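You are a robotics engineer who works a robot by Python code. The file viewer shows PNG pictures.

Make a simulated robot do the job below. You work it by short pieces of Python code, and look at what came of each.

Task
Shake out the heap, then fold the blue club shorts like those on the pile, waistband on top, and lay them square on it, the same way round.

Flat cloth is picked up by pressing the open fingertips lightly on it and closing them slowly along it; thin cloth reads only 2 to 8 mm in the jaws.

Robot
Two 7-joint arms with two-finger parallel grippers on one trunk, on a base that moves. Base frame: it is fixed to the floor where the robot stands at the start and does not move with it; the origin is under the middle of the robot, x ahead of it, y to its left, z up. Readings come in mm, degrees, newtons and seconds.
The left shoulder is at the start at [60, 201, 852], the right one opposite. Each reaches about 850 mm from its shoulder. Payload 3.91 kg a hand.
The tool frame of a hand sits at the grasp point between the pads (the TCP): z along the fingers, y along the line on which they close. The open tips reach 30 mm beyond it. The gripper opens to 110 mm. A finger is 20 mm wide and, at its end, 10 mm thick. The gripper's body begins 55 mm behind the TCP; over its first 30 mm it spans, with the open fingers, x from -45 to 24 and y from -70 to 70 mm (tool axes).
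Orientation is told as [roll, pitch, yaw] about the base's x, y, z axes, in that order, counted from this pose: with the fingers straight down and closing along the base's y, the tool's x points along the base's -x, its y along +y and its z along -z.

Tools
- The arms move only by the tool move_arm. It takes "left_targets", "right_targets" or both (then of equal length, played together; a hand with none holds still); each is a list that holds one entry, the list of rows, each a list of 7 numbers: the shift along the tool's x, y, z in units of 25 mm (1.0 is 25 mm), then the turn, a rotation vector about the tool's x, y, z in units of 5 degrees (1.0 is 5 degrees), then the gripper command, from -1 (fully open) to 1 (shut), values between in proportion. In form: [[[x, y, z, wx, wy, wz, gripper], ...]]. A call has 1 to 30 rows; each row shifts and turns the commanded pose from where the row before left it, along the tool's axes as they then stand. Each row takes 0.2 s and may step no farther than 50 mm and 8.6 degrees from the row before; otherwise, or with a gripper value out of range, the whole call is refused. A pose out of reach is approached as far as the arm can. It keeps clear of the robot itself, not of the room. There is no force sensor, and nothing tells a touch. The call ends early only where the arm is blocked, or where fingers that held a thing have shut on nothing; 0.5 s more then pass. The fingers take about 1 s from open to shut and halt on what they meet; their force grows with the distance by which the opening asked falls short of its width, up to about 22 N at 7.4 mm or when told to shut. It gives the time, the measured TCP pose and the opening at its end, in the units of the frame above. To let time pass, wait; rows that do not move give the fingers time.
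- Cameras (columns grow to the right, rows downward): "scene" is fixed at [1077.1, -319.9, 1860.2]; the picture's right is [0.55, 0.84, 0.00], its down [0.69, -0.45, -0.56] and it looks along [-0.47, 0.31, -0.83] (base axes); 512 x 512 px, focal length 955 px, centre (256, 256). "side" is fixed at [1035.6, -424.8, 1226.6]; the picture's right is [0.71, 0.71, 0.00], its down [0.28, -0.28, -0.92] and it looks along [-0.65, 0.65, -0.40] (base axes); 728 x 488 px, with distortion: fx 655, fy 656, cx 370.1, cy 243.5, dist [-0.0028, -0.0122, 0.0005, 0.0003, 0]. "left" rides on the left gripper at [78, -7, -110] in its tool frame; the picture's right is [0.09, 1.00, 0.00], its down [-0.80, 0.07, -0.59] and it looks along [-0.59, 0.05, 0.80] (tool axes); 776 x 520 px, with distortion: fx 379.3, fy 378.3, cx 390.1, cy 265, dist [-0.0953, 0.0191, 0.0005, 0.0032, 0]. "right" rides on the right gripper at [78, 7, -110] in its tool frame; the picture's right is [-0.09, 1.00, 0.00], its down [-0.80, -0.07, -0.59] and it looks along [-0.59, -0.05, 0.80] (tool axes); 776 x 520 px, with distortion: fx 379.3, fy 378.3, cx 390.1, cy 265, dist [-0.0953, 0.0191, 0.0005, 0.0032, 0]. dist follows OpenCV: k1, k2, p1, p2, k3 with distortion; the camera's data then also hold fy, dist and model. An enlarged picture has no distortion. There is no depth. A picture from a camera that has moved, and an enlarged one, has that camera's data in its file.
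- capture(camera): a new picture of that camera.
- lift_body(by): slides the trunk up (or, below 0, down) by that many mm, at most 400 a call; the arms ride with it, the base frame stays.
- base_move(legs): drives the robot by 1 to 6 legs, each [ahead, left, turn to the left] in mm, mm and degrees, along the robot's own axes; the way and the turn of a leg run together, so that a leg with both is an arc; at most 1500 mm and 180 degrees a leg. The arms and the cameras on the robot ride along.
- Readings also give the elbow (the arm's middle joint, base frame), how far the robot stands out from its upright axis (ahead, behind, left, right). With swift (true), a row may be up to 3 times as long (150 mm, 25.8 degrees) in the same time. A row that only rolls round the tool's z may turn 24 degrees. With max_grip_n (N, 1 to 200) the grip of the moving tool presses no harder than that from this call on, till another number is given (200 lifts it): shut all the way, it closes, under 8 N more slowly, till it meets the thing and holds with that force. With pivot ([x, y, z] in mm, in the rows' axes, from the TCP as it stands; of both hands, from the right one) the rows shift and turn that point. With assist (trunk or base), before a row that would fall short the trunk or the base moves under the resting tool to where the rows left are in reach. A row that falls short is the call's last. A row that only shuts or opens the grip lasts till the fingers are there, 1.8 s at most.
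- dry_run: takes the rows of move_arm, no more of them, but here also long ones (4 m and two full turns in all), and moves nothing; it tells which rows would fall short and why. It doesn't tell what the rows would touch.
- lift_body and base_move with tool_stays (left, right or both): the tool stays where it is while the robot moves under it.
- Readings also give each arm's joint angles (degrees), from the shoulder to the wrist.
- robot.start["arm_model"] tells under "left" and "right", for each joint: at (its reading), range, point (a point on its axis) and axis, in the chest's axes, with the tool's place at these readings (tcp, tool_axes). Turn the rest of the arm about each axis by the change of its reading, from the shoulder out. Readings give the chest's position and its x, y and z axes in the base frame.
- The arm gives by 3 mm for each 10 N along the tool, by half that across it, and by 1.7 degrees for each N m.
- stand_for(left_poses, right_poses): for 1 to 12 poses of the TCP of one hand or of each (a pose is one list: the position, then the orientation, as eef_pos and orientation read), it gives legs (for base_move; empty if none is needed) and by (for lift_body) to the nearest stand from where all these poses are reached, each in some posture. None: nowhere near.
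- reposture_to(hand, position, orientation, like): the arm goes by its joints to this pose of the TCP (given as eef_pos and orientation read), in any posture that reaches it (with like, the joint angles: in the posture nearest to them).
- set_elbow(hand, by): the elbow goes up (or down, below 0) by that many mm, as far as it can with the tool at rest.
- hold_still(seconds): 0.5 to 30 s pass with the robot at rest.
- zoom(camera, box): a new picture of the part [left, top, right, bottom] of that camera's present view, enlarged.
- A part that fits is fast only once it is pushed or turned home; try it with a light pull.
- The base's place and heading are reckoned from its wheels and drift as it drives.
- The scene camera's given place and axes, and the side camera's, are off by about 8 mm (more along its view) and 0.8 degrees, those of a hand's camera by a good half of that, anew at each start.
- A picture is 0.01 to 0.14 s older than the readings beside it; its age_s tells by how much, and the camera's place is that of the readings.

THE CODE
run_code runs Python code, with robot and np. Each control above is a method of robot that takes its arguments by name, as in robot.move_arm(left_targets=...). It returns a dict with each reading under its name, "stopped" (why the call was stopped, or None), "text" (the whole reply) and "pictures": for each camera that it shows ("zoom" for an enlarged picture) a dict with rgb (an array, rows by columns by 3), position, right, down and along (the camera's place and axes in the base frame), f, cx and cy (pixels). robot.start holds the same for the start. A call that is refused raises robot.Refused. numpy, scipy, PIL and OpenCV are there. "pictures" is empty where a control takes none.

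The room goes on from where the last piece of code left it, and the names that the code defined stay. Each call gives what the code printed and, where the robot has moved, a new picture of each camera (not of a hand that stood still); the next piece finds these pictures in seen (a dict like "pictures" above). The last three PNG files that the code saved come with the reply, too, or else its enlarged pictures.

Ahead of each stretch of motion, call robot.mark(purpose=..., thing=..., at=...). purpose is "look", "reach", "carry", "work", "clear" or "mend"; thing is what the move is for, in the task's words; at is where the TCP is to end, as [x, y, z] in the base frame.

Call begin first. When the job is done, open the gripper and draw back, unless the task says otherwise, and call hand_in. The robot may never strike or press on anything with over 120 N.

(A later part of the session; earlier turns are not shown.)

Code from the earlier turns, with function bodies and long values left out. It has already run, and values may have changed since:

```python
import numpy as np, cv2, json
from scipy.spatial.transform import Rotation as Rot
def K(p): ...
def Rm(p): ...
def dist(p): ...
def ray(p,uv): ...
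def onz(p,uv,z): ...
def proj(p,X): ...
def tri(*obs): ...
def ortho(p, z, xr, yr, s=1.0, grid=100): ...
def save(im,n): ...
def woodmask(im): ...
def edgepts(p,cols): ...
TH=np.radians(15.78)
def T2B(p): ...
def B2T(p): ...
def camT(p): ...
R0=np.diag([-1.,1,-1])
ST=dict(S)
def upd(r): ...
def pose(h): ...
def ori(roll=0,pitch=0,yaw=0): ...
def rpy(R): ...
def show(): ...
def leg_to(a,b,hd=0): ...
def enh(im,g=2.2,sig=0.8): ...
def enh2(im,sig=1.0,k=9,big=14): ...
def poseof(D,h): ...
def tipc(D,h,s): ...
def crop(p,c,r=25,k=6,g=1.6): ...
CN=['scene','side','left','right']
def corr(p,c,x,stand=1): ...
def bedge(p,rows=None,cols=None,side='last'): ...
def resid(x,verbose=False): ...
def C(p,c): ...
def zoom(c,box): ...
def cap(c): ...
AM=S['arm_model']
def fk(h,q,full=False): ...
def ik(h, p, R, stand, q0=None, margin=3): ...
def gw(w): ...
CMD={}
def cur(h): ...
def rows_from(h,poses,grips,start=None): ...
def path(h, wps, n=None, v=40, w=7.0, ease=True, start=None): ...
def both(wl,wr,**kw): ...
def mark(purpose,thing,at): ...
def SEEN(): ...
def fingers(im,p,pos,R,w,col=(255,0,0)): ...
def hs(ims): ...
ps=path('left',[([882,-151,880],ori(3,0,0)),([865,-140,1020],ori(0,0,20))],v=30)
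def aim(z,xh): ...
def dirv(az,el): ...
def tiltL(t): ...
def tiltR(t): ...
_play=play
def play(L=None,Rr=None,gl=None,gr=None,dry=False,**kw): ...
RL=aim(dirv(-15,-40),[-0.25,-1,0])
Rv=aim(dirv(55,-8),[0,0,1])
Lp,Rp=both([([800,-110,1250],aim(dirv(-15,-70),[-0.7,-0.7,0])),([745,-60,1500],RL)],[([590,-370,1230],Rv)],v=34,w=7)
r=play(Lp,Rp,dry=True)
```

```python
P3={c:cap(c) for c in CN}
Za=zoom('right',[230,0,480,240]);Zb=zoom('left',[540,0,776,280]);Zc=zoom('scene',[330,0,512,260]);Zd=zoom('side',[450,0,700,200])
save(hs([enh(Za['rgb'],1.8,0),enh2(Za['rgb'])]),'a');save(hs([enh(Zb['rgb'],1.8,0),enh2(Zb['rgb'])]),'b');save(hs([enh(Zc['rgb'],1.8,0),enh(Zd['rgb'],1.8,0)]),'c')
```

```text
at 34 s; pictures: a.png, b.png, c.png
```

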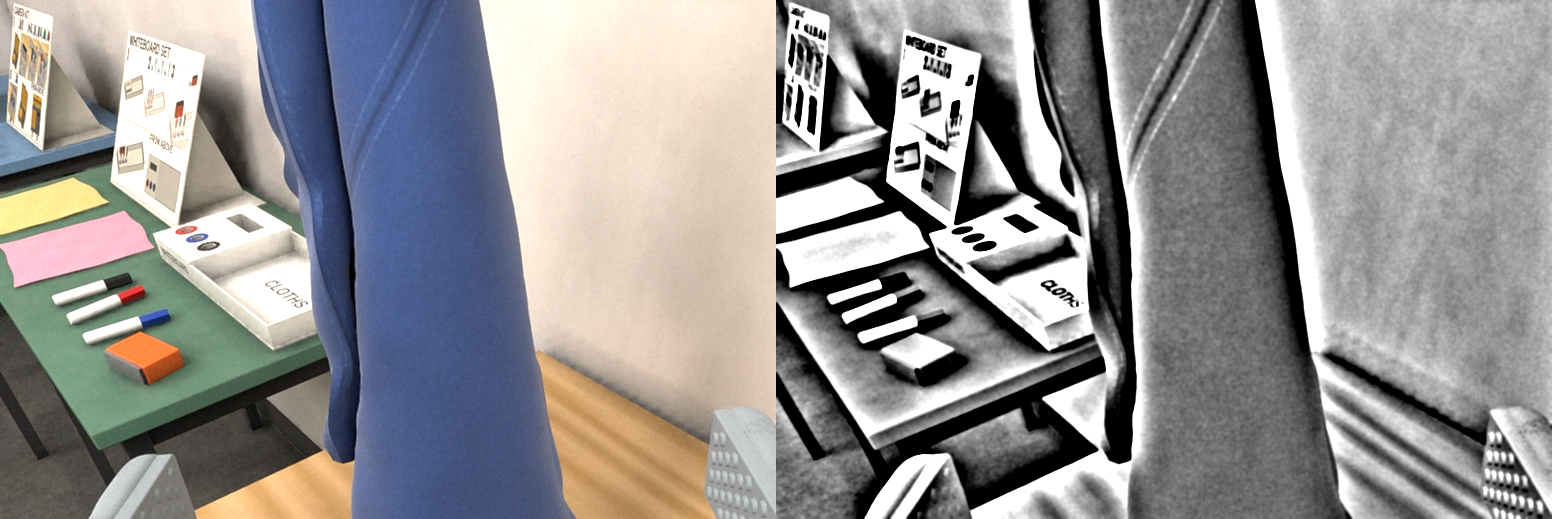

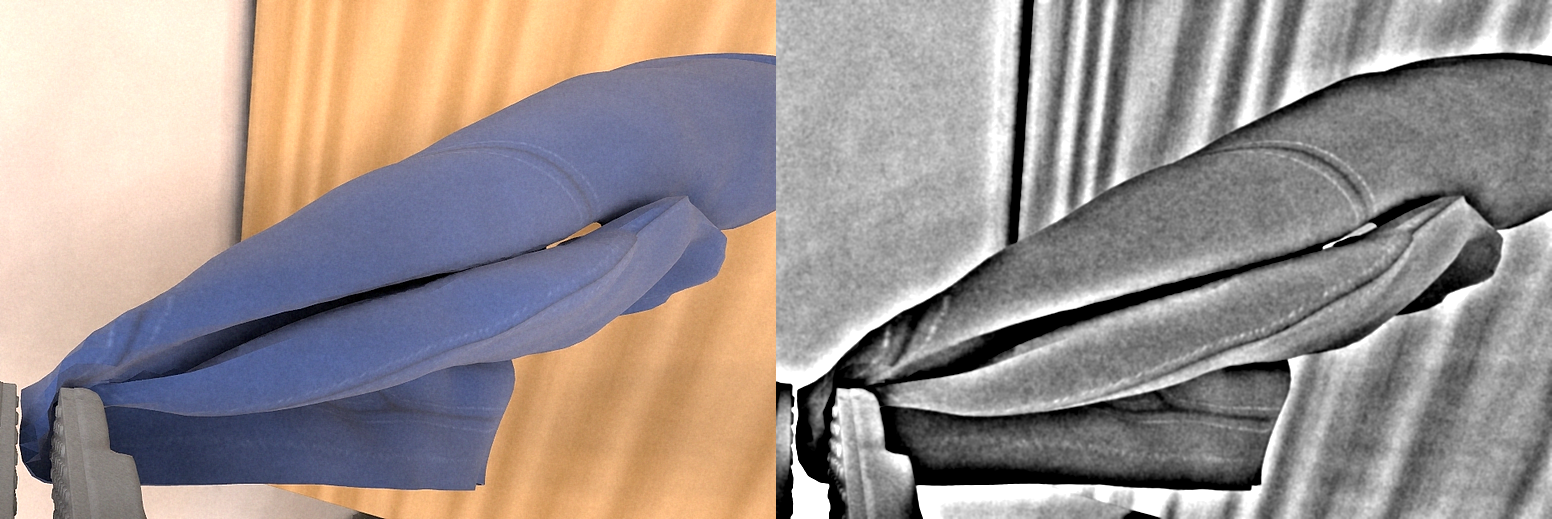

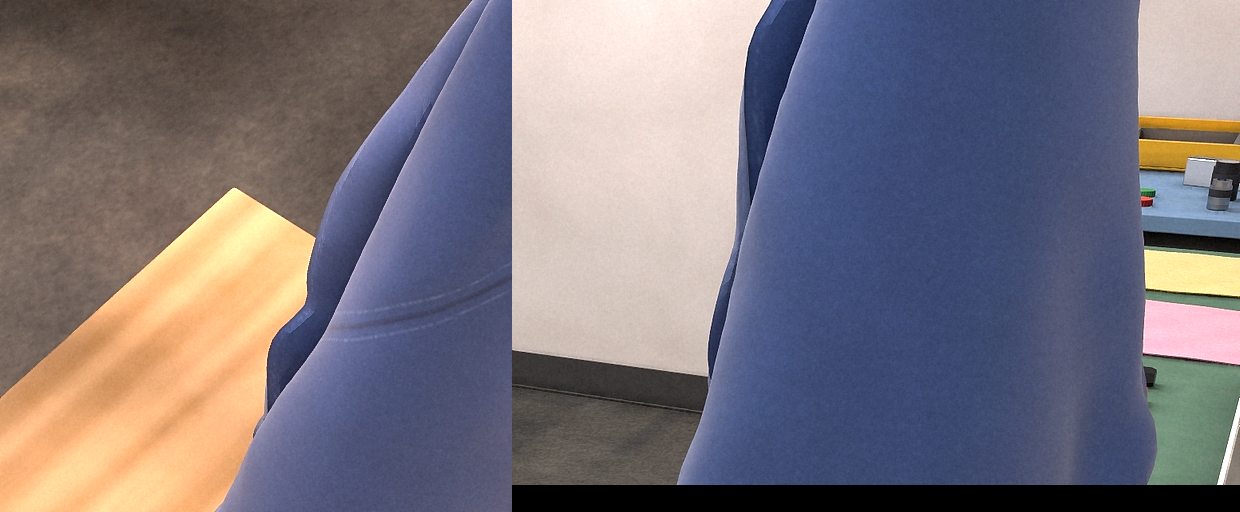

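```python
upd(robot.hold_still(seconds=0.5))
tipL=pose('left')[0]+pose('left')[1]@[0,0,25];print(tipL)
o,d=ray(Zb,(481,486))
for t in range(250,600,40):
    X=o+d*t;print(X.round(),round(np.linalg.norm(X-tipL)),proj(Za,X).round(),proj(Zc,X).round(),proj(Zd,X).round())
Ze=zoom('left',[600,160,720,280]);Zf=zoom('right',[270,0,390,120]);Zg=zoom('left',[370,130,520,280])
save(hs([enh(Ze['rgb'],2.5,0),enh2(Ze['rgb'],1.5)]),'a');save(hs([enh(Zf['rgb'],1.8,0),enh(Zg['rgb'],2.5,0)]),'b');print(Ze['rgb'].shape,Zb['f'],Zb['cx'],Zb['cy'])
```

```text
[ 764.21078753  -64.55911164 1483.53114211]
[ 699.  -22. 1352.] 153 [[ 140. -248.]] [[452. -44.]] [[ 352. -495.]]
[ 707.   -7. 1316.] 187 [[ 178. -126.]] [[469.  15.]] [[ 373. -372.]]
[ 714.    8. 1279.] 222 [[209. -29.]] [[484.  70.]] [[ 392. -259.]]
[ 722.   23. 1243.] 259 [[234.  51.]] [[499. 120.]] [[ 410. -153.]]
[ 730.   37. 1207.] 297 [[255. 118.]] [[512. 166.]] [[426. -55.]]
[ 738.   52. 1170.] 335 [[272. 174.]] [[524. 209.]] [[442.  37.]]
[ 746.   67. 1134.] 374 [[287. 222.]] [[535. 249.]] [[456. 123.]]
[ 754.   82. 1098.] 413 [[301. 264.]] [[546. 286.]] [[470. 203.]]
[ 762.   97. 1061.] 452 [[312. 301.]] [[555. 321.]] [[482. 279.]]
(519, 776, 3) 628.3 21.1 492.7
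at 38 s; pictures: scene, side, a.png, b.png
```

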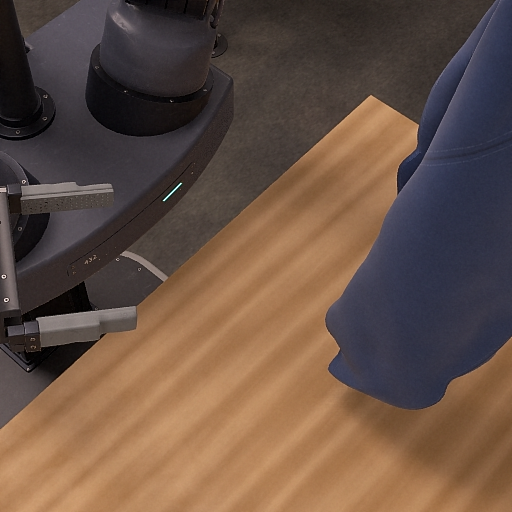

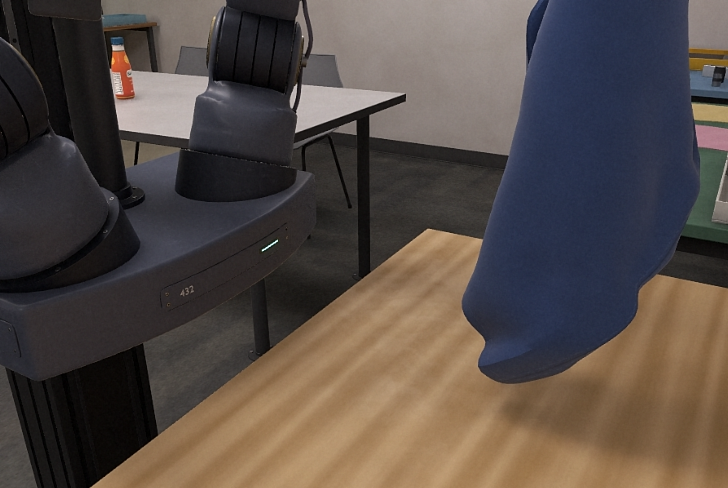

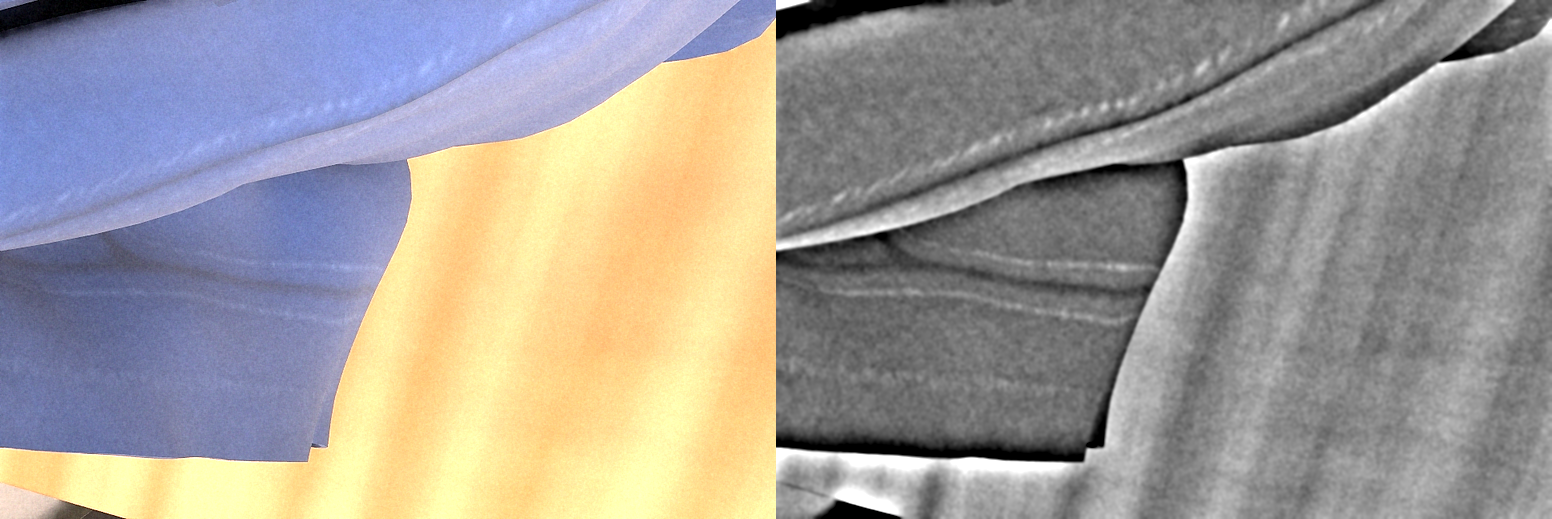

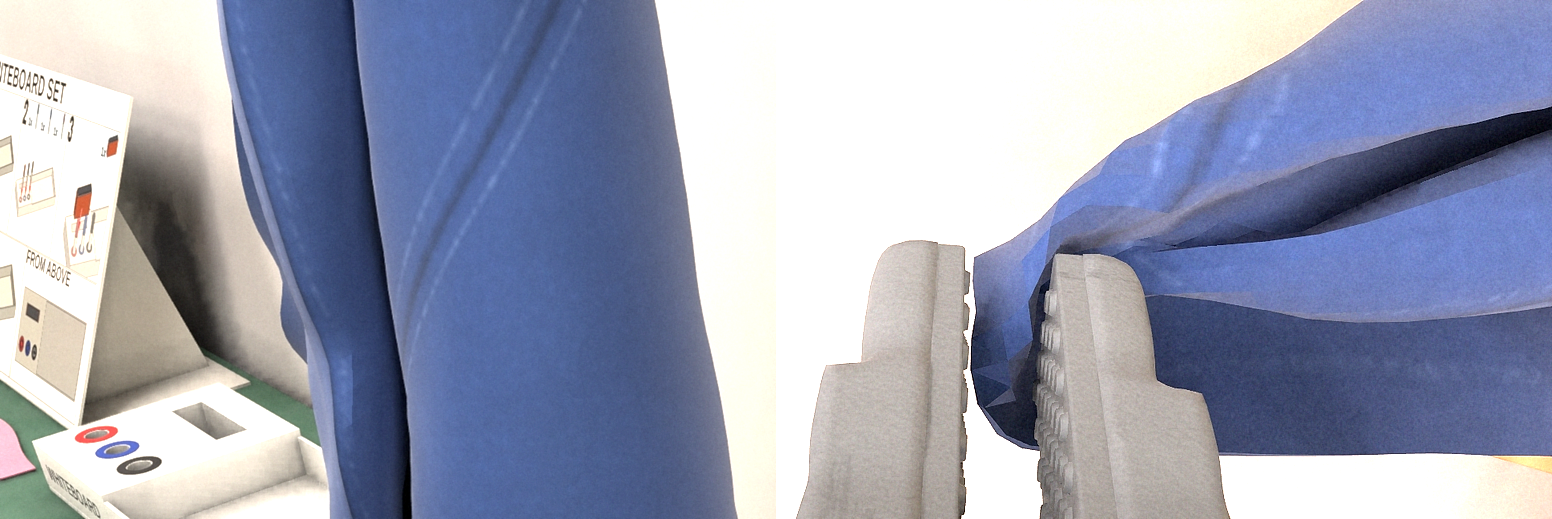

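```python
P3=SEEN()
print(tri((P3['scene'],(331,372)),(P3['side'],(480,370))),tri((P3['scene'],(440,402)),(P3['side'],(635,318))))
p,R=cur('left')
n=28;ps=[]
k=np.minimum(1,np.minimum(np.arange(1,n+1),np.arange(n,0,-1))/4.);u=np.cumsum(k)/k.sum()
z0=R[:,2];z1=dirv(-15,-52);ax=np.cross(z0,z1);ang=np.arcsin(np.linalg.norm(ax));ax/=np.linalg.norm(ax)
for s in u:
    Q=Rot.from_rotvec(ax*ang*min(1,s*2)).as_matrix()@R@Rot.from_euler('z',195*s,degrees=True).as_matrix()
    ps.append((p+(np.array([735,-10,1470])-p)*s,Q))
print([ (x[1][:,0]).round(2) for x in ps[::6]])
play(L=ps,dry=True);print(ik('left',*ps[-1],(232,-175,0,1112),q0=[-50,18,-27,43,-14,80,-100]))
```

```text
(array([ 697.9, -148.2,  843.6]), [0.8, 0.8]) (array([ 830.8, -140.7,  936.8]), [0.1, 0.1])
[array([-0.27, -0.96, -0.02]), array([-0.65, -0.59, -0.47]), array([-0.76,  0.19, -0.63]), array([-0.34,  0.84, -0.43]), array([0.29, 0.96, 0.03])]
every row is in reach
(array([ -43.33234775,   19.32524345,  -26.79827245,   39.83311858,
        -10.06541756,   90.35232621, -108.63142785]), 0.0053491352843298085)
at 38 s; pictures: scene, side
```

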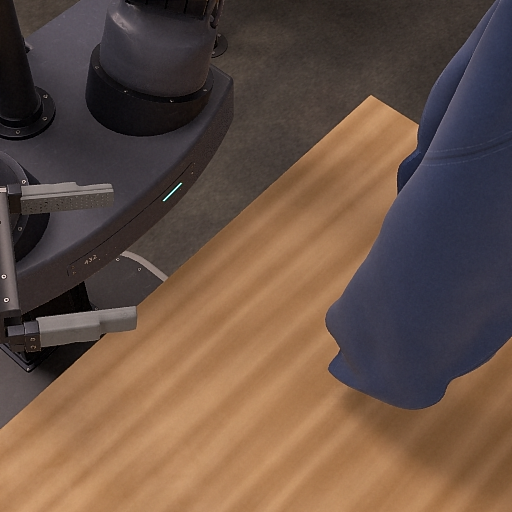

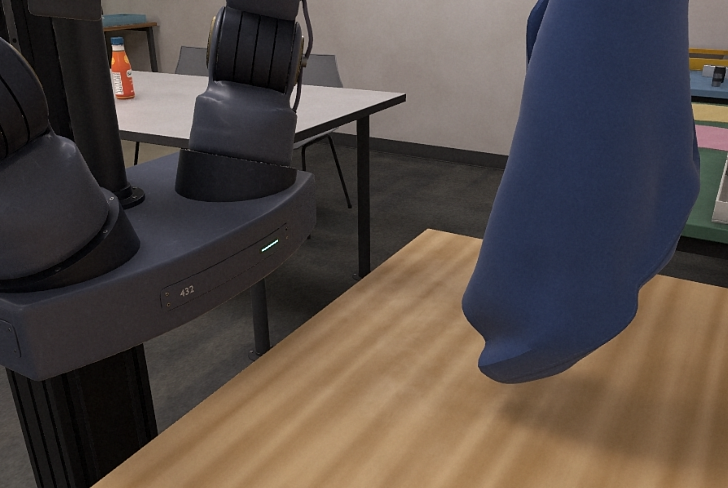

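```python
mark('work','blue club shorts: turn the free waistband corner toward the right hand',[735,-10,1478])
ps=[(P+np.array([0,0,8*s]),Q) for (P,Q),s in zip(ps,u)]
play(L=ps)
P3={c:cap(c) for c in CN}
```

```text
left err [0.8 0.8 0.1] 0.2
left [ 735.8   -9.2 1478.1] [  37.2    8.6 -116.5] w 9.2 q [-31.5, 19.7, -3.6, 36.0, -21.4, 93.7, -105.1] elb [ 387.   81. 1432.]
right [ 589.5 -369.6 1229.9] [   0.7   81.9 -124.2] w 110.0 q [4.3, -13.6, -21.0, 128.6, 68.2, 65.9, 58.6] elb [ 212. -483. 1424.]
robot [ 232.2 -175.2] 0.22 chest z 1112.7 t 44.1 stopped None
at 46 s; pictures: scene, left, side
```

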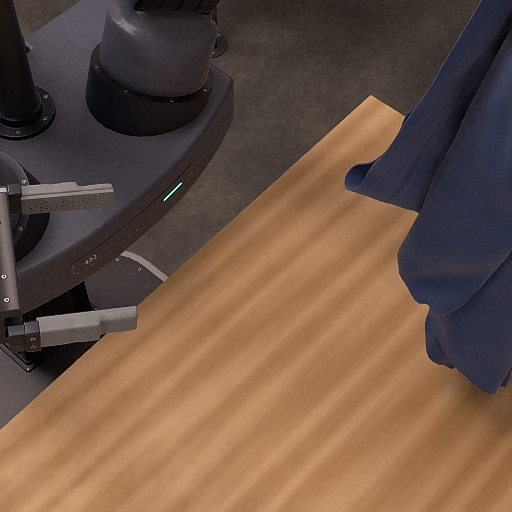

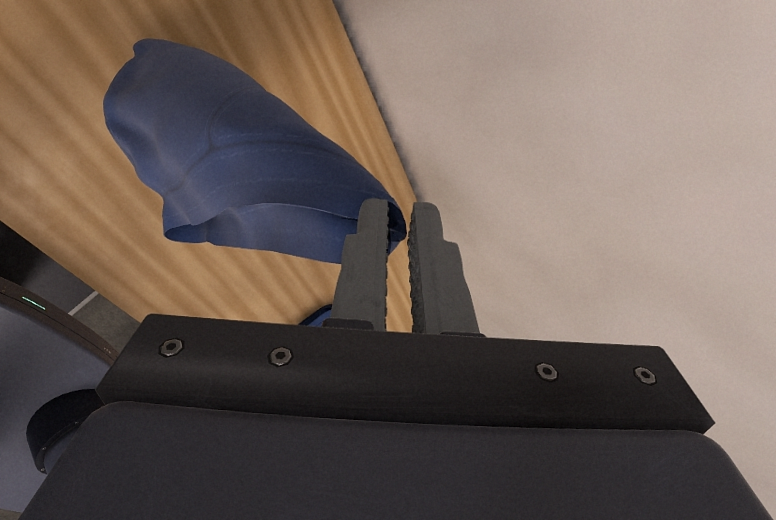

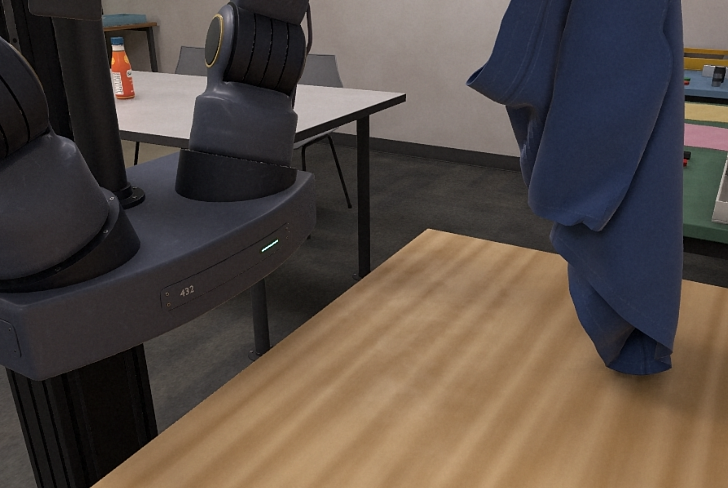

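```python
def bluemask(im):
    f=im.astype(int);return (f[...,2]>f[...,0]+12)&(f[...,2]>f[...,1]+8)
for i in range(10):
    r=robot.capture(camera='side');m=bluemask(r['pictures']['side']['rgb'])[20:140,430:600]
    m=cv2.morphologyEx(m.astype(np.uint8),cv2.MORPH_OPEN,np.ones((3,3)));ys,xs=np.nonzero(m);j=xs.argmin();print(r.get('time'),xs[j]+430,ys[j]+20)
Za=zoom('right',[150,0,480,260]);Zc=zoom('scene',[320,90,480,250]);Zd=zoom('side',[440,0,640,150]);Zb=zoom('left',[130,120,400,300])
save(hs([enh(Za['rgb'],1.8,0),enh(Zb['rgb'],1.8,0)]),'a');save(hs([enh(Zc['rgb'],1.8,0),enh(Zd['rgb'],1.8,0)]),'c')
```

```text
None 466 81
None 466 81
None 466 81
None 466 81
None 466 81
None 466 81
None 466 81
None 466 81
None 466 81
None 466 82
at 50 s; pictures: a.png, c.png
```

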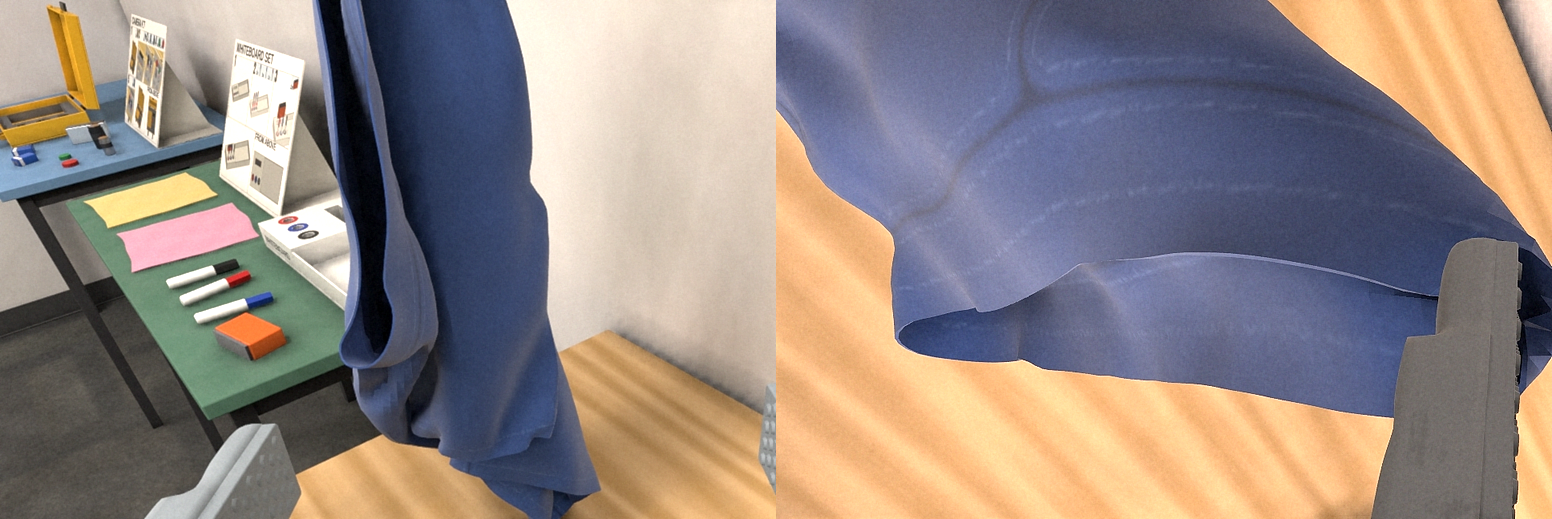

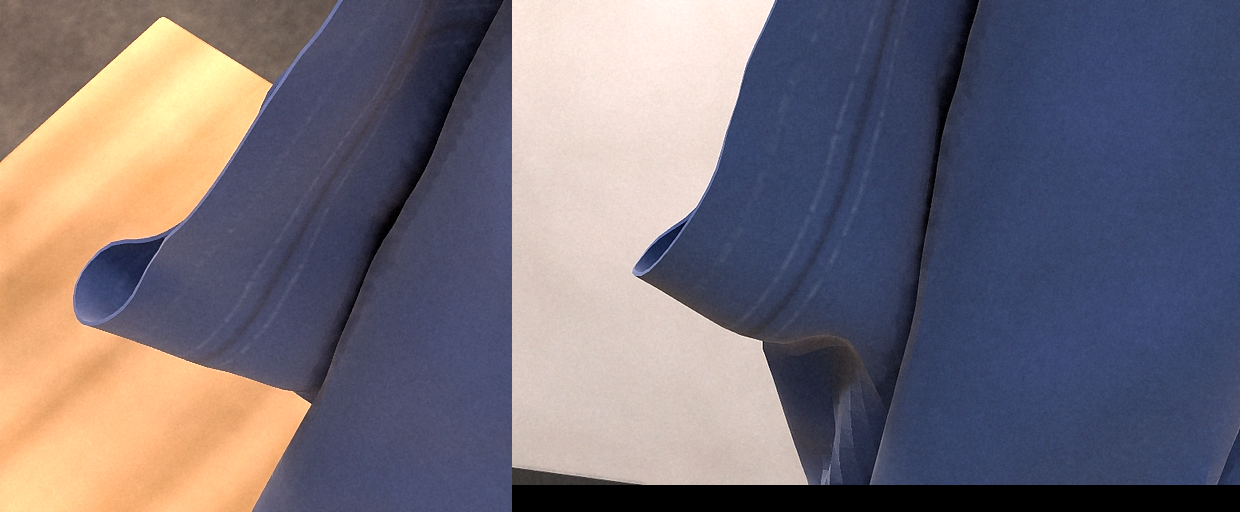

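```python
print('loop bottom',tri((Zc,(82,320)),(Zd,(124,275)),(Za,(365,367)),(Zb,(121,340))))
print('seam bottom',tri((Zc,(215,365)),(Zd,(250,333))))
print('edge up',tri((Zc,(187,222)),(Zd,(195,195))))
for uv in[(82,320),(150,345),(215,365),(300,392)]:
    o,d=ray(Zc,uv)
    print(uv,[( (o+d*t).round(),proj(Zd,o+d*t)[0].round(),proj(Za,o+d*t)[0].round()) for t in (950,965,980,995,1010)])
Zh=zoom('right',[270,100,380,210]);save(hs([enh(Zh['rgb'],2,0),enh2(Zh['rgb'],1.5)]),'a')
```

```text
loop bottom (array([ 646.9,  -93.9, 1111. ]), [7.2, 3.6, 3.9, 6.6])
seam bottom (array([ 684.4,  -79.5, 1097.7]), [4.2, 4.2])
edge up (array([ 658.9,  -66.2, 1134.1]), [3.1, 3.1])
(82, 320) [(array([ 653., -103., 1113.]), array([136., 287.]), array([376., 372.])), (array([ 648.,  -95., 1101.]), array([129., 322.]), array([368., 387.])), (array([ 643.,  -87., 1089.]), array([122., 355.]), array([361., 401.])), (array([ 638.,  -79., 1077.]), array([116., 387.]), array([354., 414.])), (array([ 634.,  -71., 1066.]), array([109., 418.]), array([347., 427.]))]
(150, 345) [(array([ 673.,  -95., 1110.]), array([213., 297.]), array([401., 357.])), (array([ 669.,  -87., 1098.]), array([206., 332.]), array([394., 372.])), (array([ 664.,  -78., 1087.]), array([198., 366.]), array([386., 386.])), (array([ 660.,  -70., 1075.]), array([191., 398.]), array([379., 399.])), (array([ 655.,  -62., 1063.]), array([185., 429.]), array([373., 411.]))]
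(215, 365) [(array([ 692.,  -86., 1109.]), array([286., 303.]), array([423., 343.])), (array([ 688.,  -78., 1097.]), array([278., 338.]), array([415., 357.])), (array([ 684.,  -70., 1085.]), array([271., 372.]), array([408., 370.])), (array([ 680.,  -62., 1073.]), array([263., 404.]), array([401., 383.])), (array([ 676.,  -54., 1061.]), array([256., 435.]), array([394., 396.]))]
(300, 392) [(array([ 718.,  -76., 1108.]), array([383., 310.]), array([449., 325.])), (array([ 714.,  -68., 1096.]), array([374., 345.]), array([442., 339.])), (array([ 710.,  -60., 1084.]), array([366., 379.]), array([434., 352.])), (array([ 706.,  -51., 1072.]), array([358., 411.]), array([427., 364.])), (array([ 703.,  -43., 1060.]), array([350., 442.]), array([421., 376.]))]
at 50 s; pictures: a.png
```

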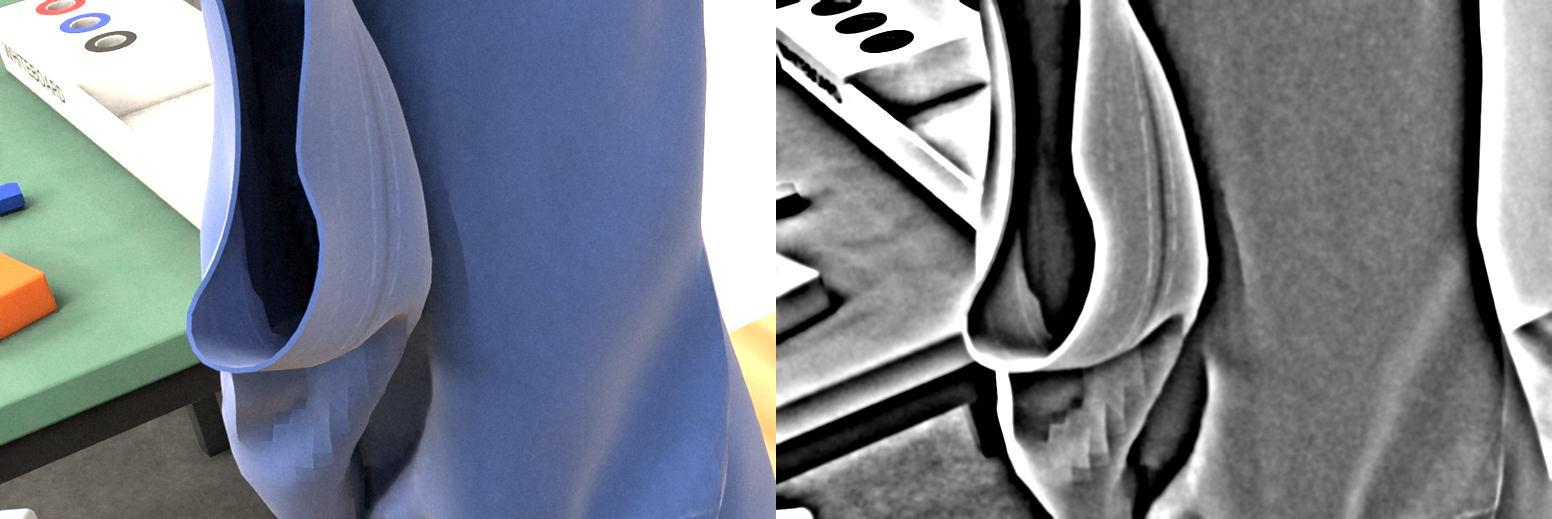

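```python
zd=dirv(35,-15);Rg=aim(zd,[0,0,1]);G=np.array([647,-95,1113.])+zd*6+Rg[:,0]*9
mark('reach','second waistband corner of the blue club shorts',G)
ps=path('right',[(G-zd*120+[0,-40,15],aim(dirv(40,-13),[0,0,1])),(G-zd*75,Rg)],v=35)
r=play(Rr=ps,dry=True)
if 'every row' in r['text']: play(Rr=ps,gr=list(np.linspace(-1,gw(70),len(ps))))
Za=zoom('right',[250,40,530,260]);Zc=zoom('scene',[280,110,440,270]);Zd=zoom('side',[380,20,580,170])
```

```text
every row is in reach
right err [-10.2  -8.9   4.8] 0.8
left [ 735.6   -8.1 1478. ] [  37.2    8.4 -116.4] w 9.2 q [-33.3, 19.8, -7.3, 36.1, -19.4, 93.4, -105.6] elb [ 385.   78. 1433.]
right [ 584.1 -140.8 1144.4] [  -0.2   75.2 -144.4] w 70.0 q [68.1, -40.8, 101.4, 145.3, 163.8, 41.6, 33.5] elb [ 208. -271. 1424.]
robot [ 232.2 -175.2] 0.22 chest z 1112.8 t 53.8 stopped None
at 54 s; pictures: scene, right, side, 081_zoom.png, 082_zoom.png, 083_zoom.png
```

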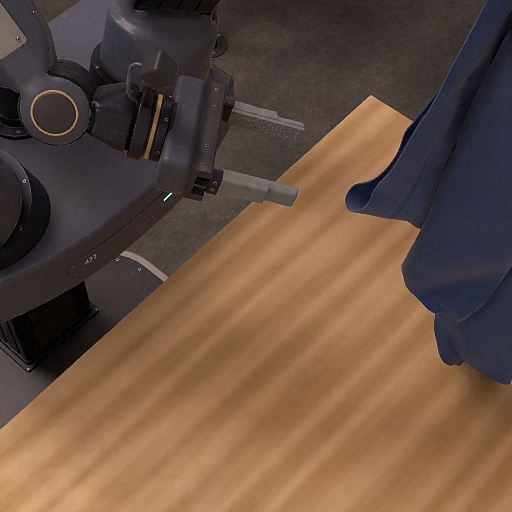

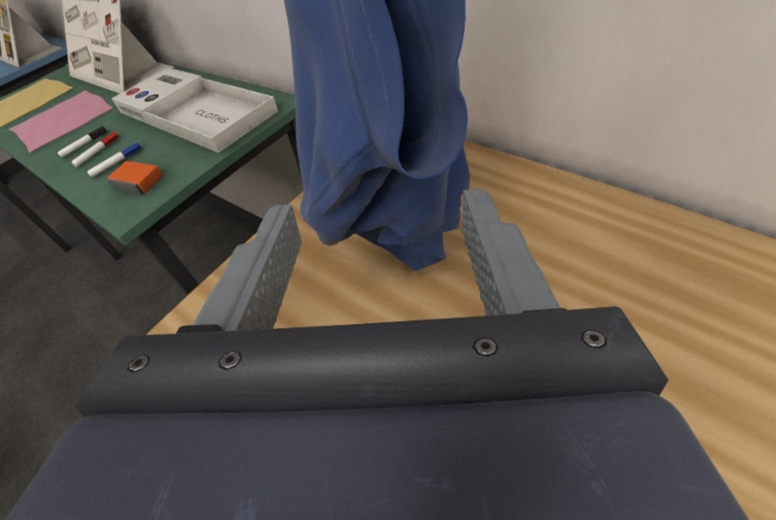

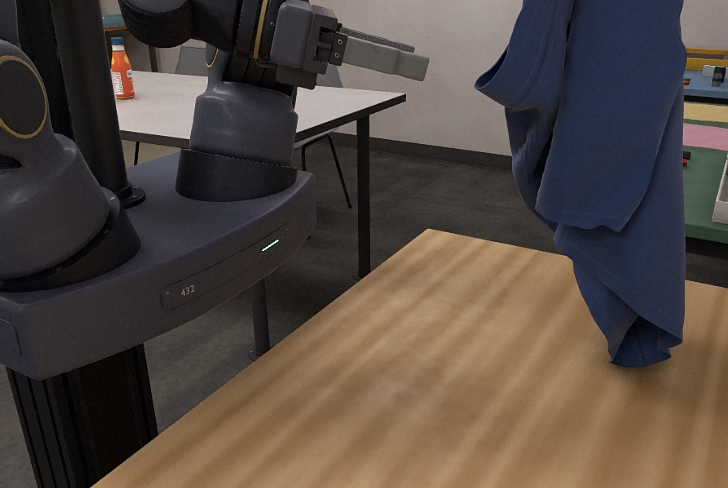

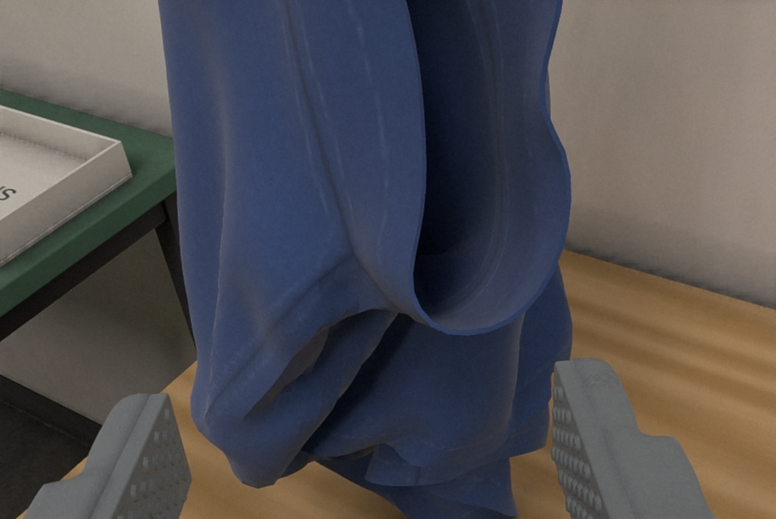

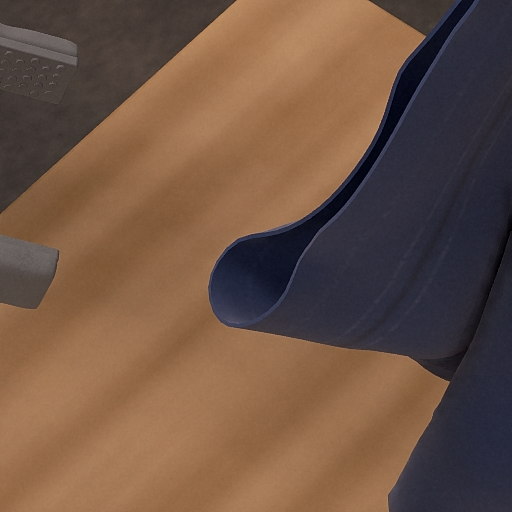

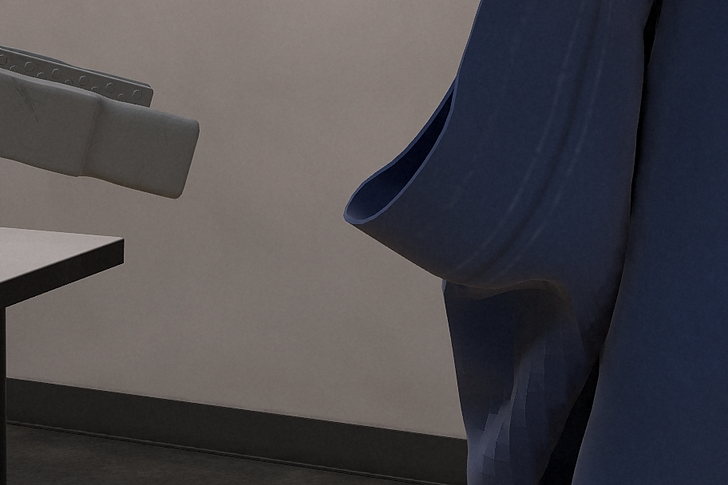

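```python
Za=zoom('right',[250,40,530,260]);Zc=zoom('scene',[280,110,440,270]);Zd=zoom('side',[380,20,580,170])
upd(robot.hold_still(seconds=0.5));show();print(CMD['right'][0])
```

```text
left [ 735.8   -8.  1477.9] [  37.2    8.4 -116.4] w 9.2 q [-33.3, 19.8, -7.3, 36.1, -19.4, 93.4, -105.6] elb [ 385.   78. 1433.]
right [ 584.4 -140.7 1144.4] [  -0.2   75.2 -144.4] w 70.0 q [68.1, -40.8, 101.5, 145.2, 163.8, 41.6, 33.5] elb [ 208. -271. 1424.]
robot [ 232.2 -175.2] 0.22 chest z 1112.8 t 54.8 stopped None
[ 594.3125414  -131.89215568 1139.55184655]
at 55 s; pictures: scene, side, 085_zoom.png, 086_zoom.png, 087_zoom.png
```

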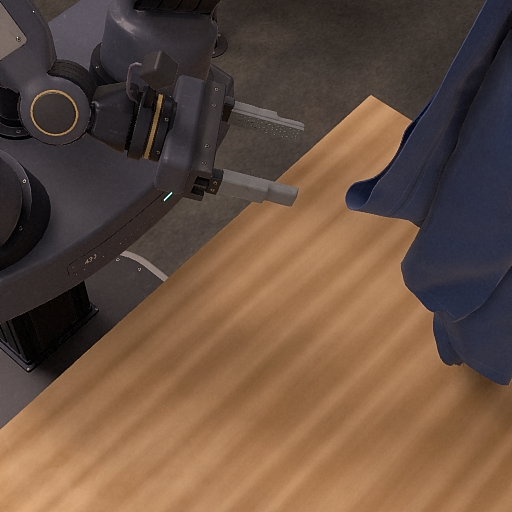

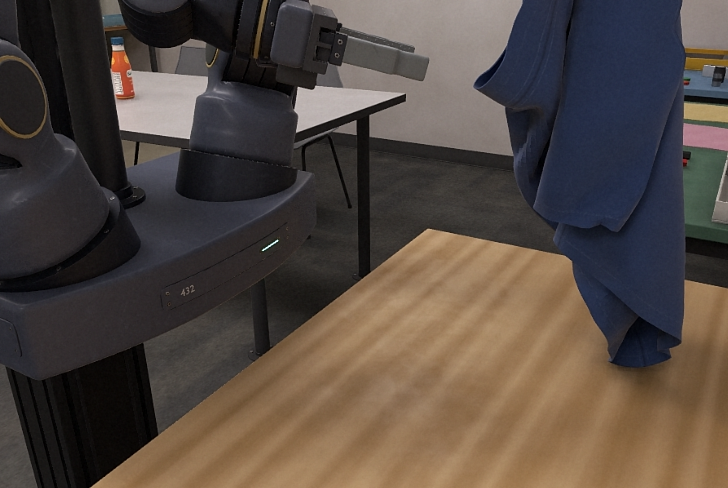

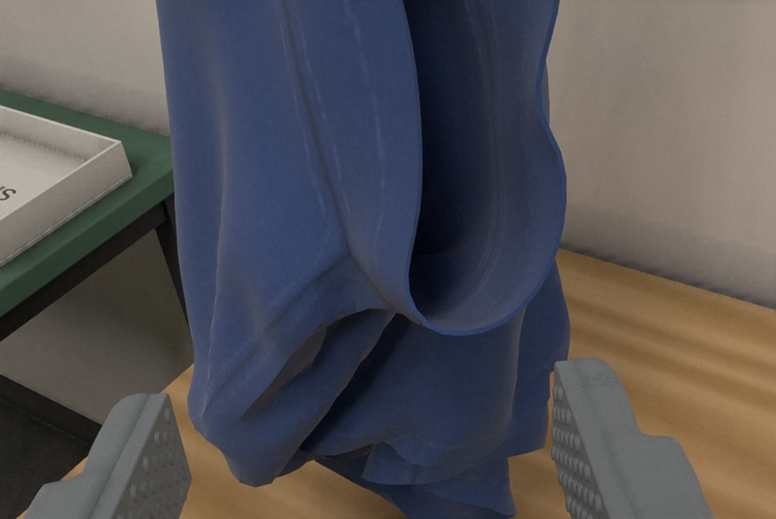

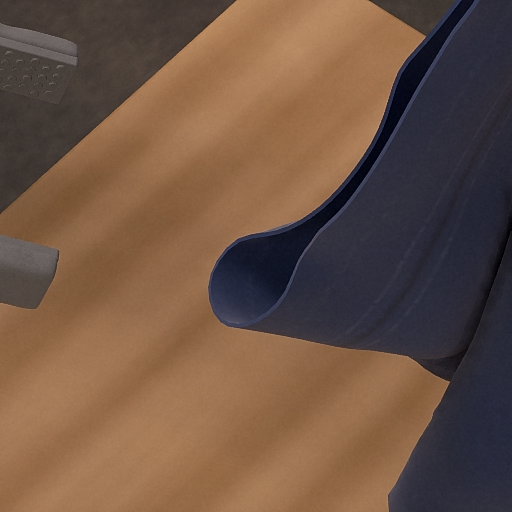

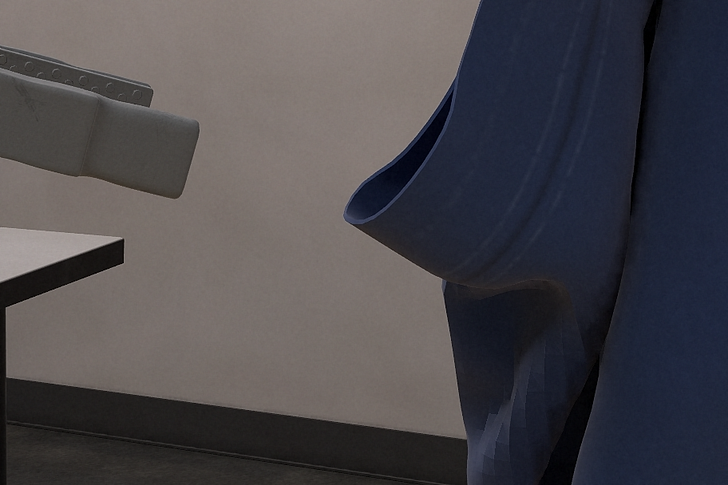

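```python
rimA=np.array([(404,0),(415,60),(420,130),(418,210),(409,270),(413,303),(428,325),(450,333),(480,331),(510,318),(540,285),(560,240),(566,180),(555,140),(540,110),(545,60),(558,0)],float)
rimC=np.array([(402,70),(385,125),(350,178),(315,215),(285,232),(245,237),(220,255),(210,285),(214,312),(230,325),(255,322),(280,295),(300,252),(345,205),(385,140),(420,75)],float)
def dens(P,n=30): return np.vstack([np.linspace(P[i],P[i+1],n,endpoint=False) for i in range(len(P)-1)])
dC=dens(rimC)
for uv in rimA[2:14]:
    o,d=ray(Za,uv);ts=np.arange(140,260,.5);X=o+ts[:,None]*d;q=proj(Zc,X);D=np.linalg.norm(q[:,None]-dC[None],axis=2).min(1)
    idx=[i for i in range(1,len(ts)-1) if D[i]<=D[i-1] and D[i]<D[i+1] and D[i]<12]
    print(uv,[(X[i].round().tolist(),q[i].round().tolist(),proj(Zd,X[i])[0].round().tolist()) for i in idx])
print(tri((Za,(350,255)),(Zd,(445,283))),tri((Zc,(340,348)),(Zd,(470,287))))
```

```text
[420. 130.] [([681.0, -88.0, 1151.0], [329.0, 200.0], [453.0, 85.0]), ([685.0, -85.0, 1148.0], [343.0, 206.0], [468.0, 93.0])]
[418. 210.] [([674.0, -91.0, 1135.0], [297.0, 225.0], [420.0, 142.0]), ([679.0, -87.0, 1131.0], [316.0, 235.0], [441.0, 155.0])]
[409. 270.] [([665.0, -93.0, 1125.0], [263.0, 235.0], [384.0, 178.0]), ([674.0, -86.0, 1117.0], [299.0, 254.0], [422.0, 206.0])]
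[413. 303.] [([659.0, -98.0, 1120.0], [238.0, 243.0], [358.0, 194.0]), ([673.0, -88.0, 1107.0], [290.0, 273.0], [415.0, 238.0])]
[428. 325.] [([657.0, -103.0, 1117.0], [220.0, 256.0], [343.0, 208.0]), ([674.0, -92.0, 1101.0], [281.0, 293.0], [410.0, 262.0])]
[450. 333.] [([659.0, -109.0, 1116.0], [214.0, 272.0], [342.0, 217.0]), ([674.0, -98.0, 1101.0], [268.0, 308.0], [403.0, 268.0])]
[480. 331.] [([662.0, -115.0, 1116.0], [210.0, 290.0], [346.0, 220.0]), ([675.0, -107.0, 1104.0], [256.0, 321.0], [397.0, 263.0])]
[510. 318.] [([667.0, -120.0, 1118.0], [213.0, 305.0], [356.0, 216.0]), ([675.0, -116.0, 1111.0], [239.0, 323.0], [386.0, 241.0])]
[540. 285.] [([670.0, -126.0, 1127.0], [212.0, 304.0], [361.0, 186.0]), ([679.0, -122.0, 1121.0], [240.0, 324.0], [394.0, 211.0])]
[560. 240.] [([671.0, -130.0, 1140.0], [211.0, 288.0], [362.0, 142.0]), ([685.0, -124.0, 1130.0], [257.0, 320.0], [416.0, 180.0])]
[566. 180.] [([672.0, -130.0, 1153.0], [217.0, 262.0], [367.0, 90.0]), ([689.0, -122.0, 1143.0], [276.0, 299.0], [435.0, 132.0])]
[555. 140.] [([674.0, -126.0, 1160.0], [235.0, 244.0], [383.0, 64.0]), ([690.0, -118.0, 1151.0], [288.0, 276.0], [445.0, 98.0])]
(array([ 680. ,  -61.7, 1098.7]), [9.7, 9.7]) (array([ 695.4,  -93.2, 1095.9]), [2.7, 2.7])
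at 55 s; pictures: none, as the robot has not moved
```

```python
CMD.pop('right')
zd=dirv(28,-24);R1=aim(zd,[0,0,1]);Rg=R1@Rot.from_euler('z',20,degrees=True).as_matrix()
ctr=np.array([660,-111,1116.])+zd*8+R1[:,0]*16   # loop axis
G=ctr-Rg[:,0]*7
mark('reach','second waistband corner of the blue club shorts',G)
ps=path('right',[(G-zd*35,Rg)],v=20)
r=play(Rr=ps,dry=True)
if 'every row' in r['text']: play(Rr=ps)
print(G,G-zd*35)
```

```text
right hand would fall short: row 2, 3, 4, 5, 6 (row 2: the arm would meet the robot's body; short by 10.0 mm and 4.0 degrees; another posture of the arm reaches the last pose; with assist the robot looks for a place from which the rows are in reach)
[ 668.71267136 -103.65585807 1121.3536707 ] [ 640.48122466 -118.66678454 1135.58945321]
at 55 s; pictures: scene, side
```

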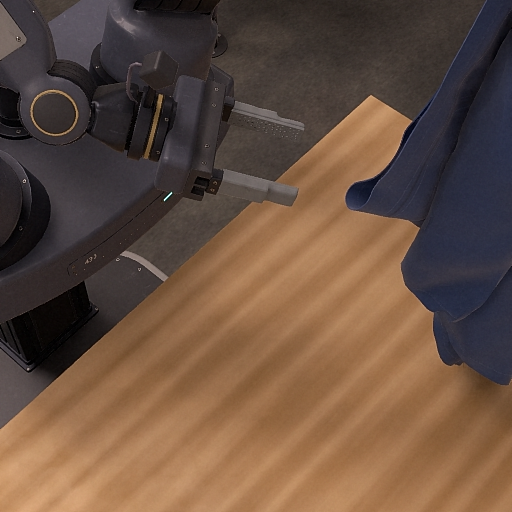

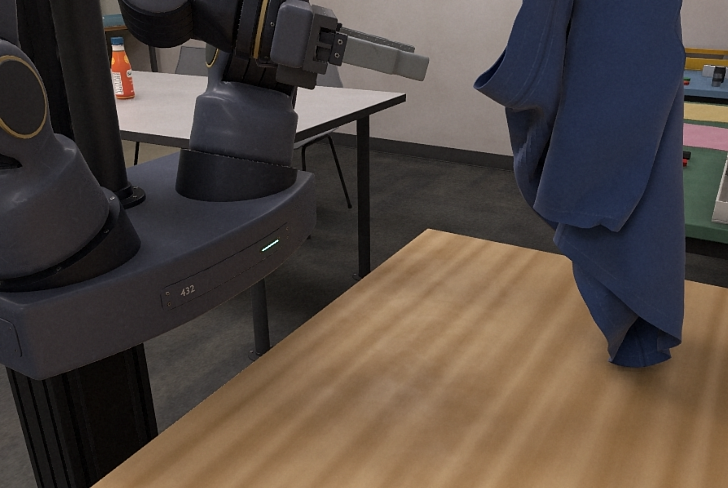

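```python
def stand():
    x,y,t=ST['robot x, y, heading'];c=B2T(ST['chest position']);return (c[0],c[1],t-np.degrees(TH),c[2])
def elb(h,q,st=None):
    st=st or stand();P,RR,pts,_=fk(h,q,True);return Rot.from_euler('z',st[2],degrees=True).apply(pts[3])+[st[0],st[1],st[3]]
rng=np.random.default_rng(0)
def family(h,p,R,st,n=40):
    out=[];rg=np.array(AM[h]['range'])
    for i in range(n):
        q,e=ik(h,p,R,st,q0=rng.uniform(rg[:,0]*.7,rg[:,1]*.7))
        if e<1: out.append(q)
    return sorted(out,key=lambda q:elb(h,q,st)[1])
print(stand())
for q in family('right',G-zd*55,Rg,stand()): print(q.round(),elb('right',q).round())
for name,tg in (('straight',[(pose('right')[0]+zd*40,pose('right')[1])]),('fwd',[(pose('right')[0]+[50,0,0],pose('right')[1]),(G-zd*35,Rg),(G,Rg)]),('noroll',[(G-zd*35,R1),(G,R1)])):
    print(name);play(Rr=path('right',tg,v=20),dry=True)
```

```text
(np.float64(231.39167135101837), np.float64(-173.67079325373714), np.float64(0.22000000000000242), np.float64(1112.8))
[  14.   49.   80.  133. -125.   73.  -62.] [ 538. -508. 1302.]
[ 14.  47.  79. 133.  55. -72. 119.] [ 533. -507. 1308.]
[ 13.  45.  77. 133.  56. -70. 120.] [ 525. -506. 1319.]
[  12.   43.   76.  133. -124.   68.  -58.] [ 517. -505. 1328.]
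[ 16.  65.  90. 133.  51. -87. 107.] [ 586. -500. 1221.]
[ 16.  66.  91. 133.  51. -88. 106.] [ 589. -499. 1214.]
[  9.  36.  69. 133.  56. -61. 126.] [ 488. -496. 1359.]
[   8.   35.   67.  133. -124.   60.  -52.] [ 481. -494. 1366.]
[  7.  34.  67. 133.  56. -59. 128.] [ 479. -493. 1368.]
[  5.  32.  64. 133.  56. -57. 130.] [ 469. -489. 1377.]
[  5.  31.  63. 133.  56. -56. 130.] [ 467. -488. 1379.]
[  3.  30.  61. 133.  56. -55. 132.] [ 458. -484. 1386.]
[ -4.  25.  51. 133.  56. -50. 136.] [ 434. -471. 1404.]
[  -5.   24.   50.  133. -125.   49.  -43.] [ 430. -469. 1406.]
[  -7.   23.   47.  133. -125.   48.  -42.] [ 424. -466. 1410.]
[  -8.   23.   46.  133. -125.   47.  -42.] [ 422. -464. 1412.]
[-12.  22.  42. 133.  54. -46. 140.] [ 413. -459. 1417.]
[ -22.   19.   29.  133. -127.   42.  -36.] [ 393. -445. 1428.]
[-23.  19.  28. 133.  53. -41. 144.] [ 391. -444. 1428.]
[-24.  19.  28. 133.  53. -41. 144.] [ 391. -443. 1429.]
[ -26.   18.   24.  133. -128.   40.  -35.] [ 386. -440. 1431.]
[ -30.   18.   21.  133. -128.   39.  -33.] [ 381. -436. 1433.]
[-49.  17.  -1. 133.  49. -34. 153.] [ 355. -416. 1442.]
[  10.   98.  108.  133.   34. -112.   81.] [ 620. -414. 1050.]
[ -54.   17.   -7.  133. -132.   33.  -25.] [ 348. -410. 1444.]
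[-55.  17.  -7. 133.  47. -33. 156.] [ 348. -409. 1444.]
[ -56.   17.   -8.  133. -133.   33.  -24.] [ 347. -408. 1445.]
[-79.  20. -35. 133.  39. -27. 169.] [ 312. -376. 1450.]
[-108.   42.  -75.  133.  161.   21.   61.] [ 221. -260. 1423.]
[  72.  -43.  104.  133.  -22.  -21. -116.] [ 217. -254. 1420.]
[-109.   45.  -77.  133.  -25.  -22. -112.] [ 213. -247. 1416.]
[  70.  -49.  100.  133.  -33.  -24. -102.] [ 203. -229. 1405.]
[-110.   50.  -81.  133.  -35.  -25.  -98.] [ 199. -221. 1400.]
[ 69. -54.  96. 133. 139.  28.  89.] [ 191. -203. 1386.]
[ 69. -57.  94. 133. 136.  30.  95.] [ 185. -189. 1375.]
[ 69. -58.  94. 133. 135.  31.  95.] [ 185. -187. 1374.]
[ 68. -61.  92. 133. -48. -33. -80.] [ 180. -173. 1361.]
[ 68. -71.  87. 133. 127.  42. 112.] [ 172. -133. 1316.]
[ 69. -74.  85. 133. 126.  44. 114.] [ 171. -122. 1303.]
straight
right hand would fall short: row 1, 2, 3 (row 1: the arm would meet the robot's body; short by 12.0 mm and 0.0 degrees; another posture of the arm reaches the last pose; with assist the robot looks for a place from which the rows are in reach)
fwd
right hand would fall short: row 6, 7, 8, 9 (row 6: the arm would meet the robot's body; short by 6.0 mm and 4.0 degrees; another posture of the arm reaches the last pose; with assist the robot looks for a place from which the rows are in reach)
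noroll
right hand would fall short: row 2, 3, 4, 5, 6 (row 2: the arm would meet the robot's body; short by 7.0 mm and 1.0 degrees; another posture of the arm reaches the last pose; with assist the robot looks for a place from which the rows are in reach)
at 55 s; pictures: scene, side
```

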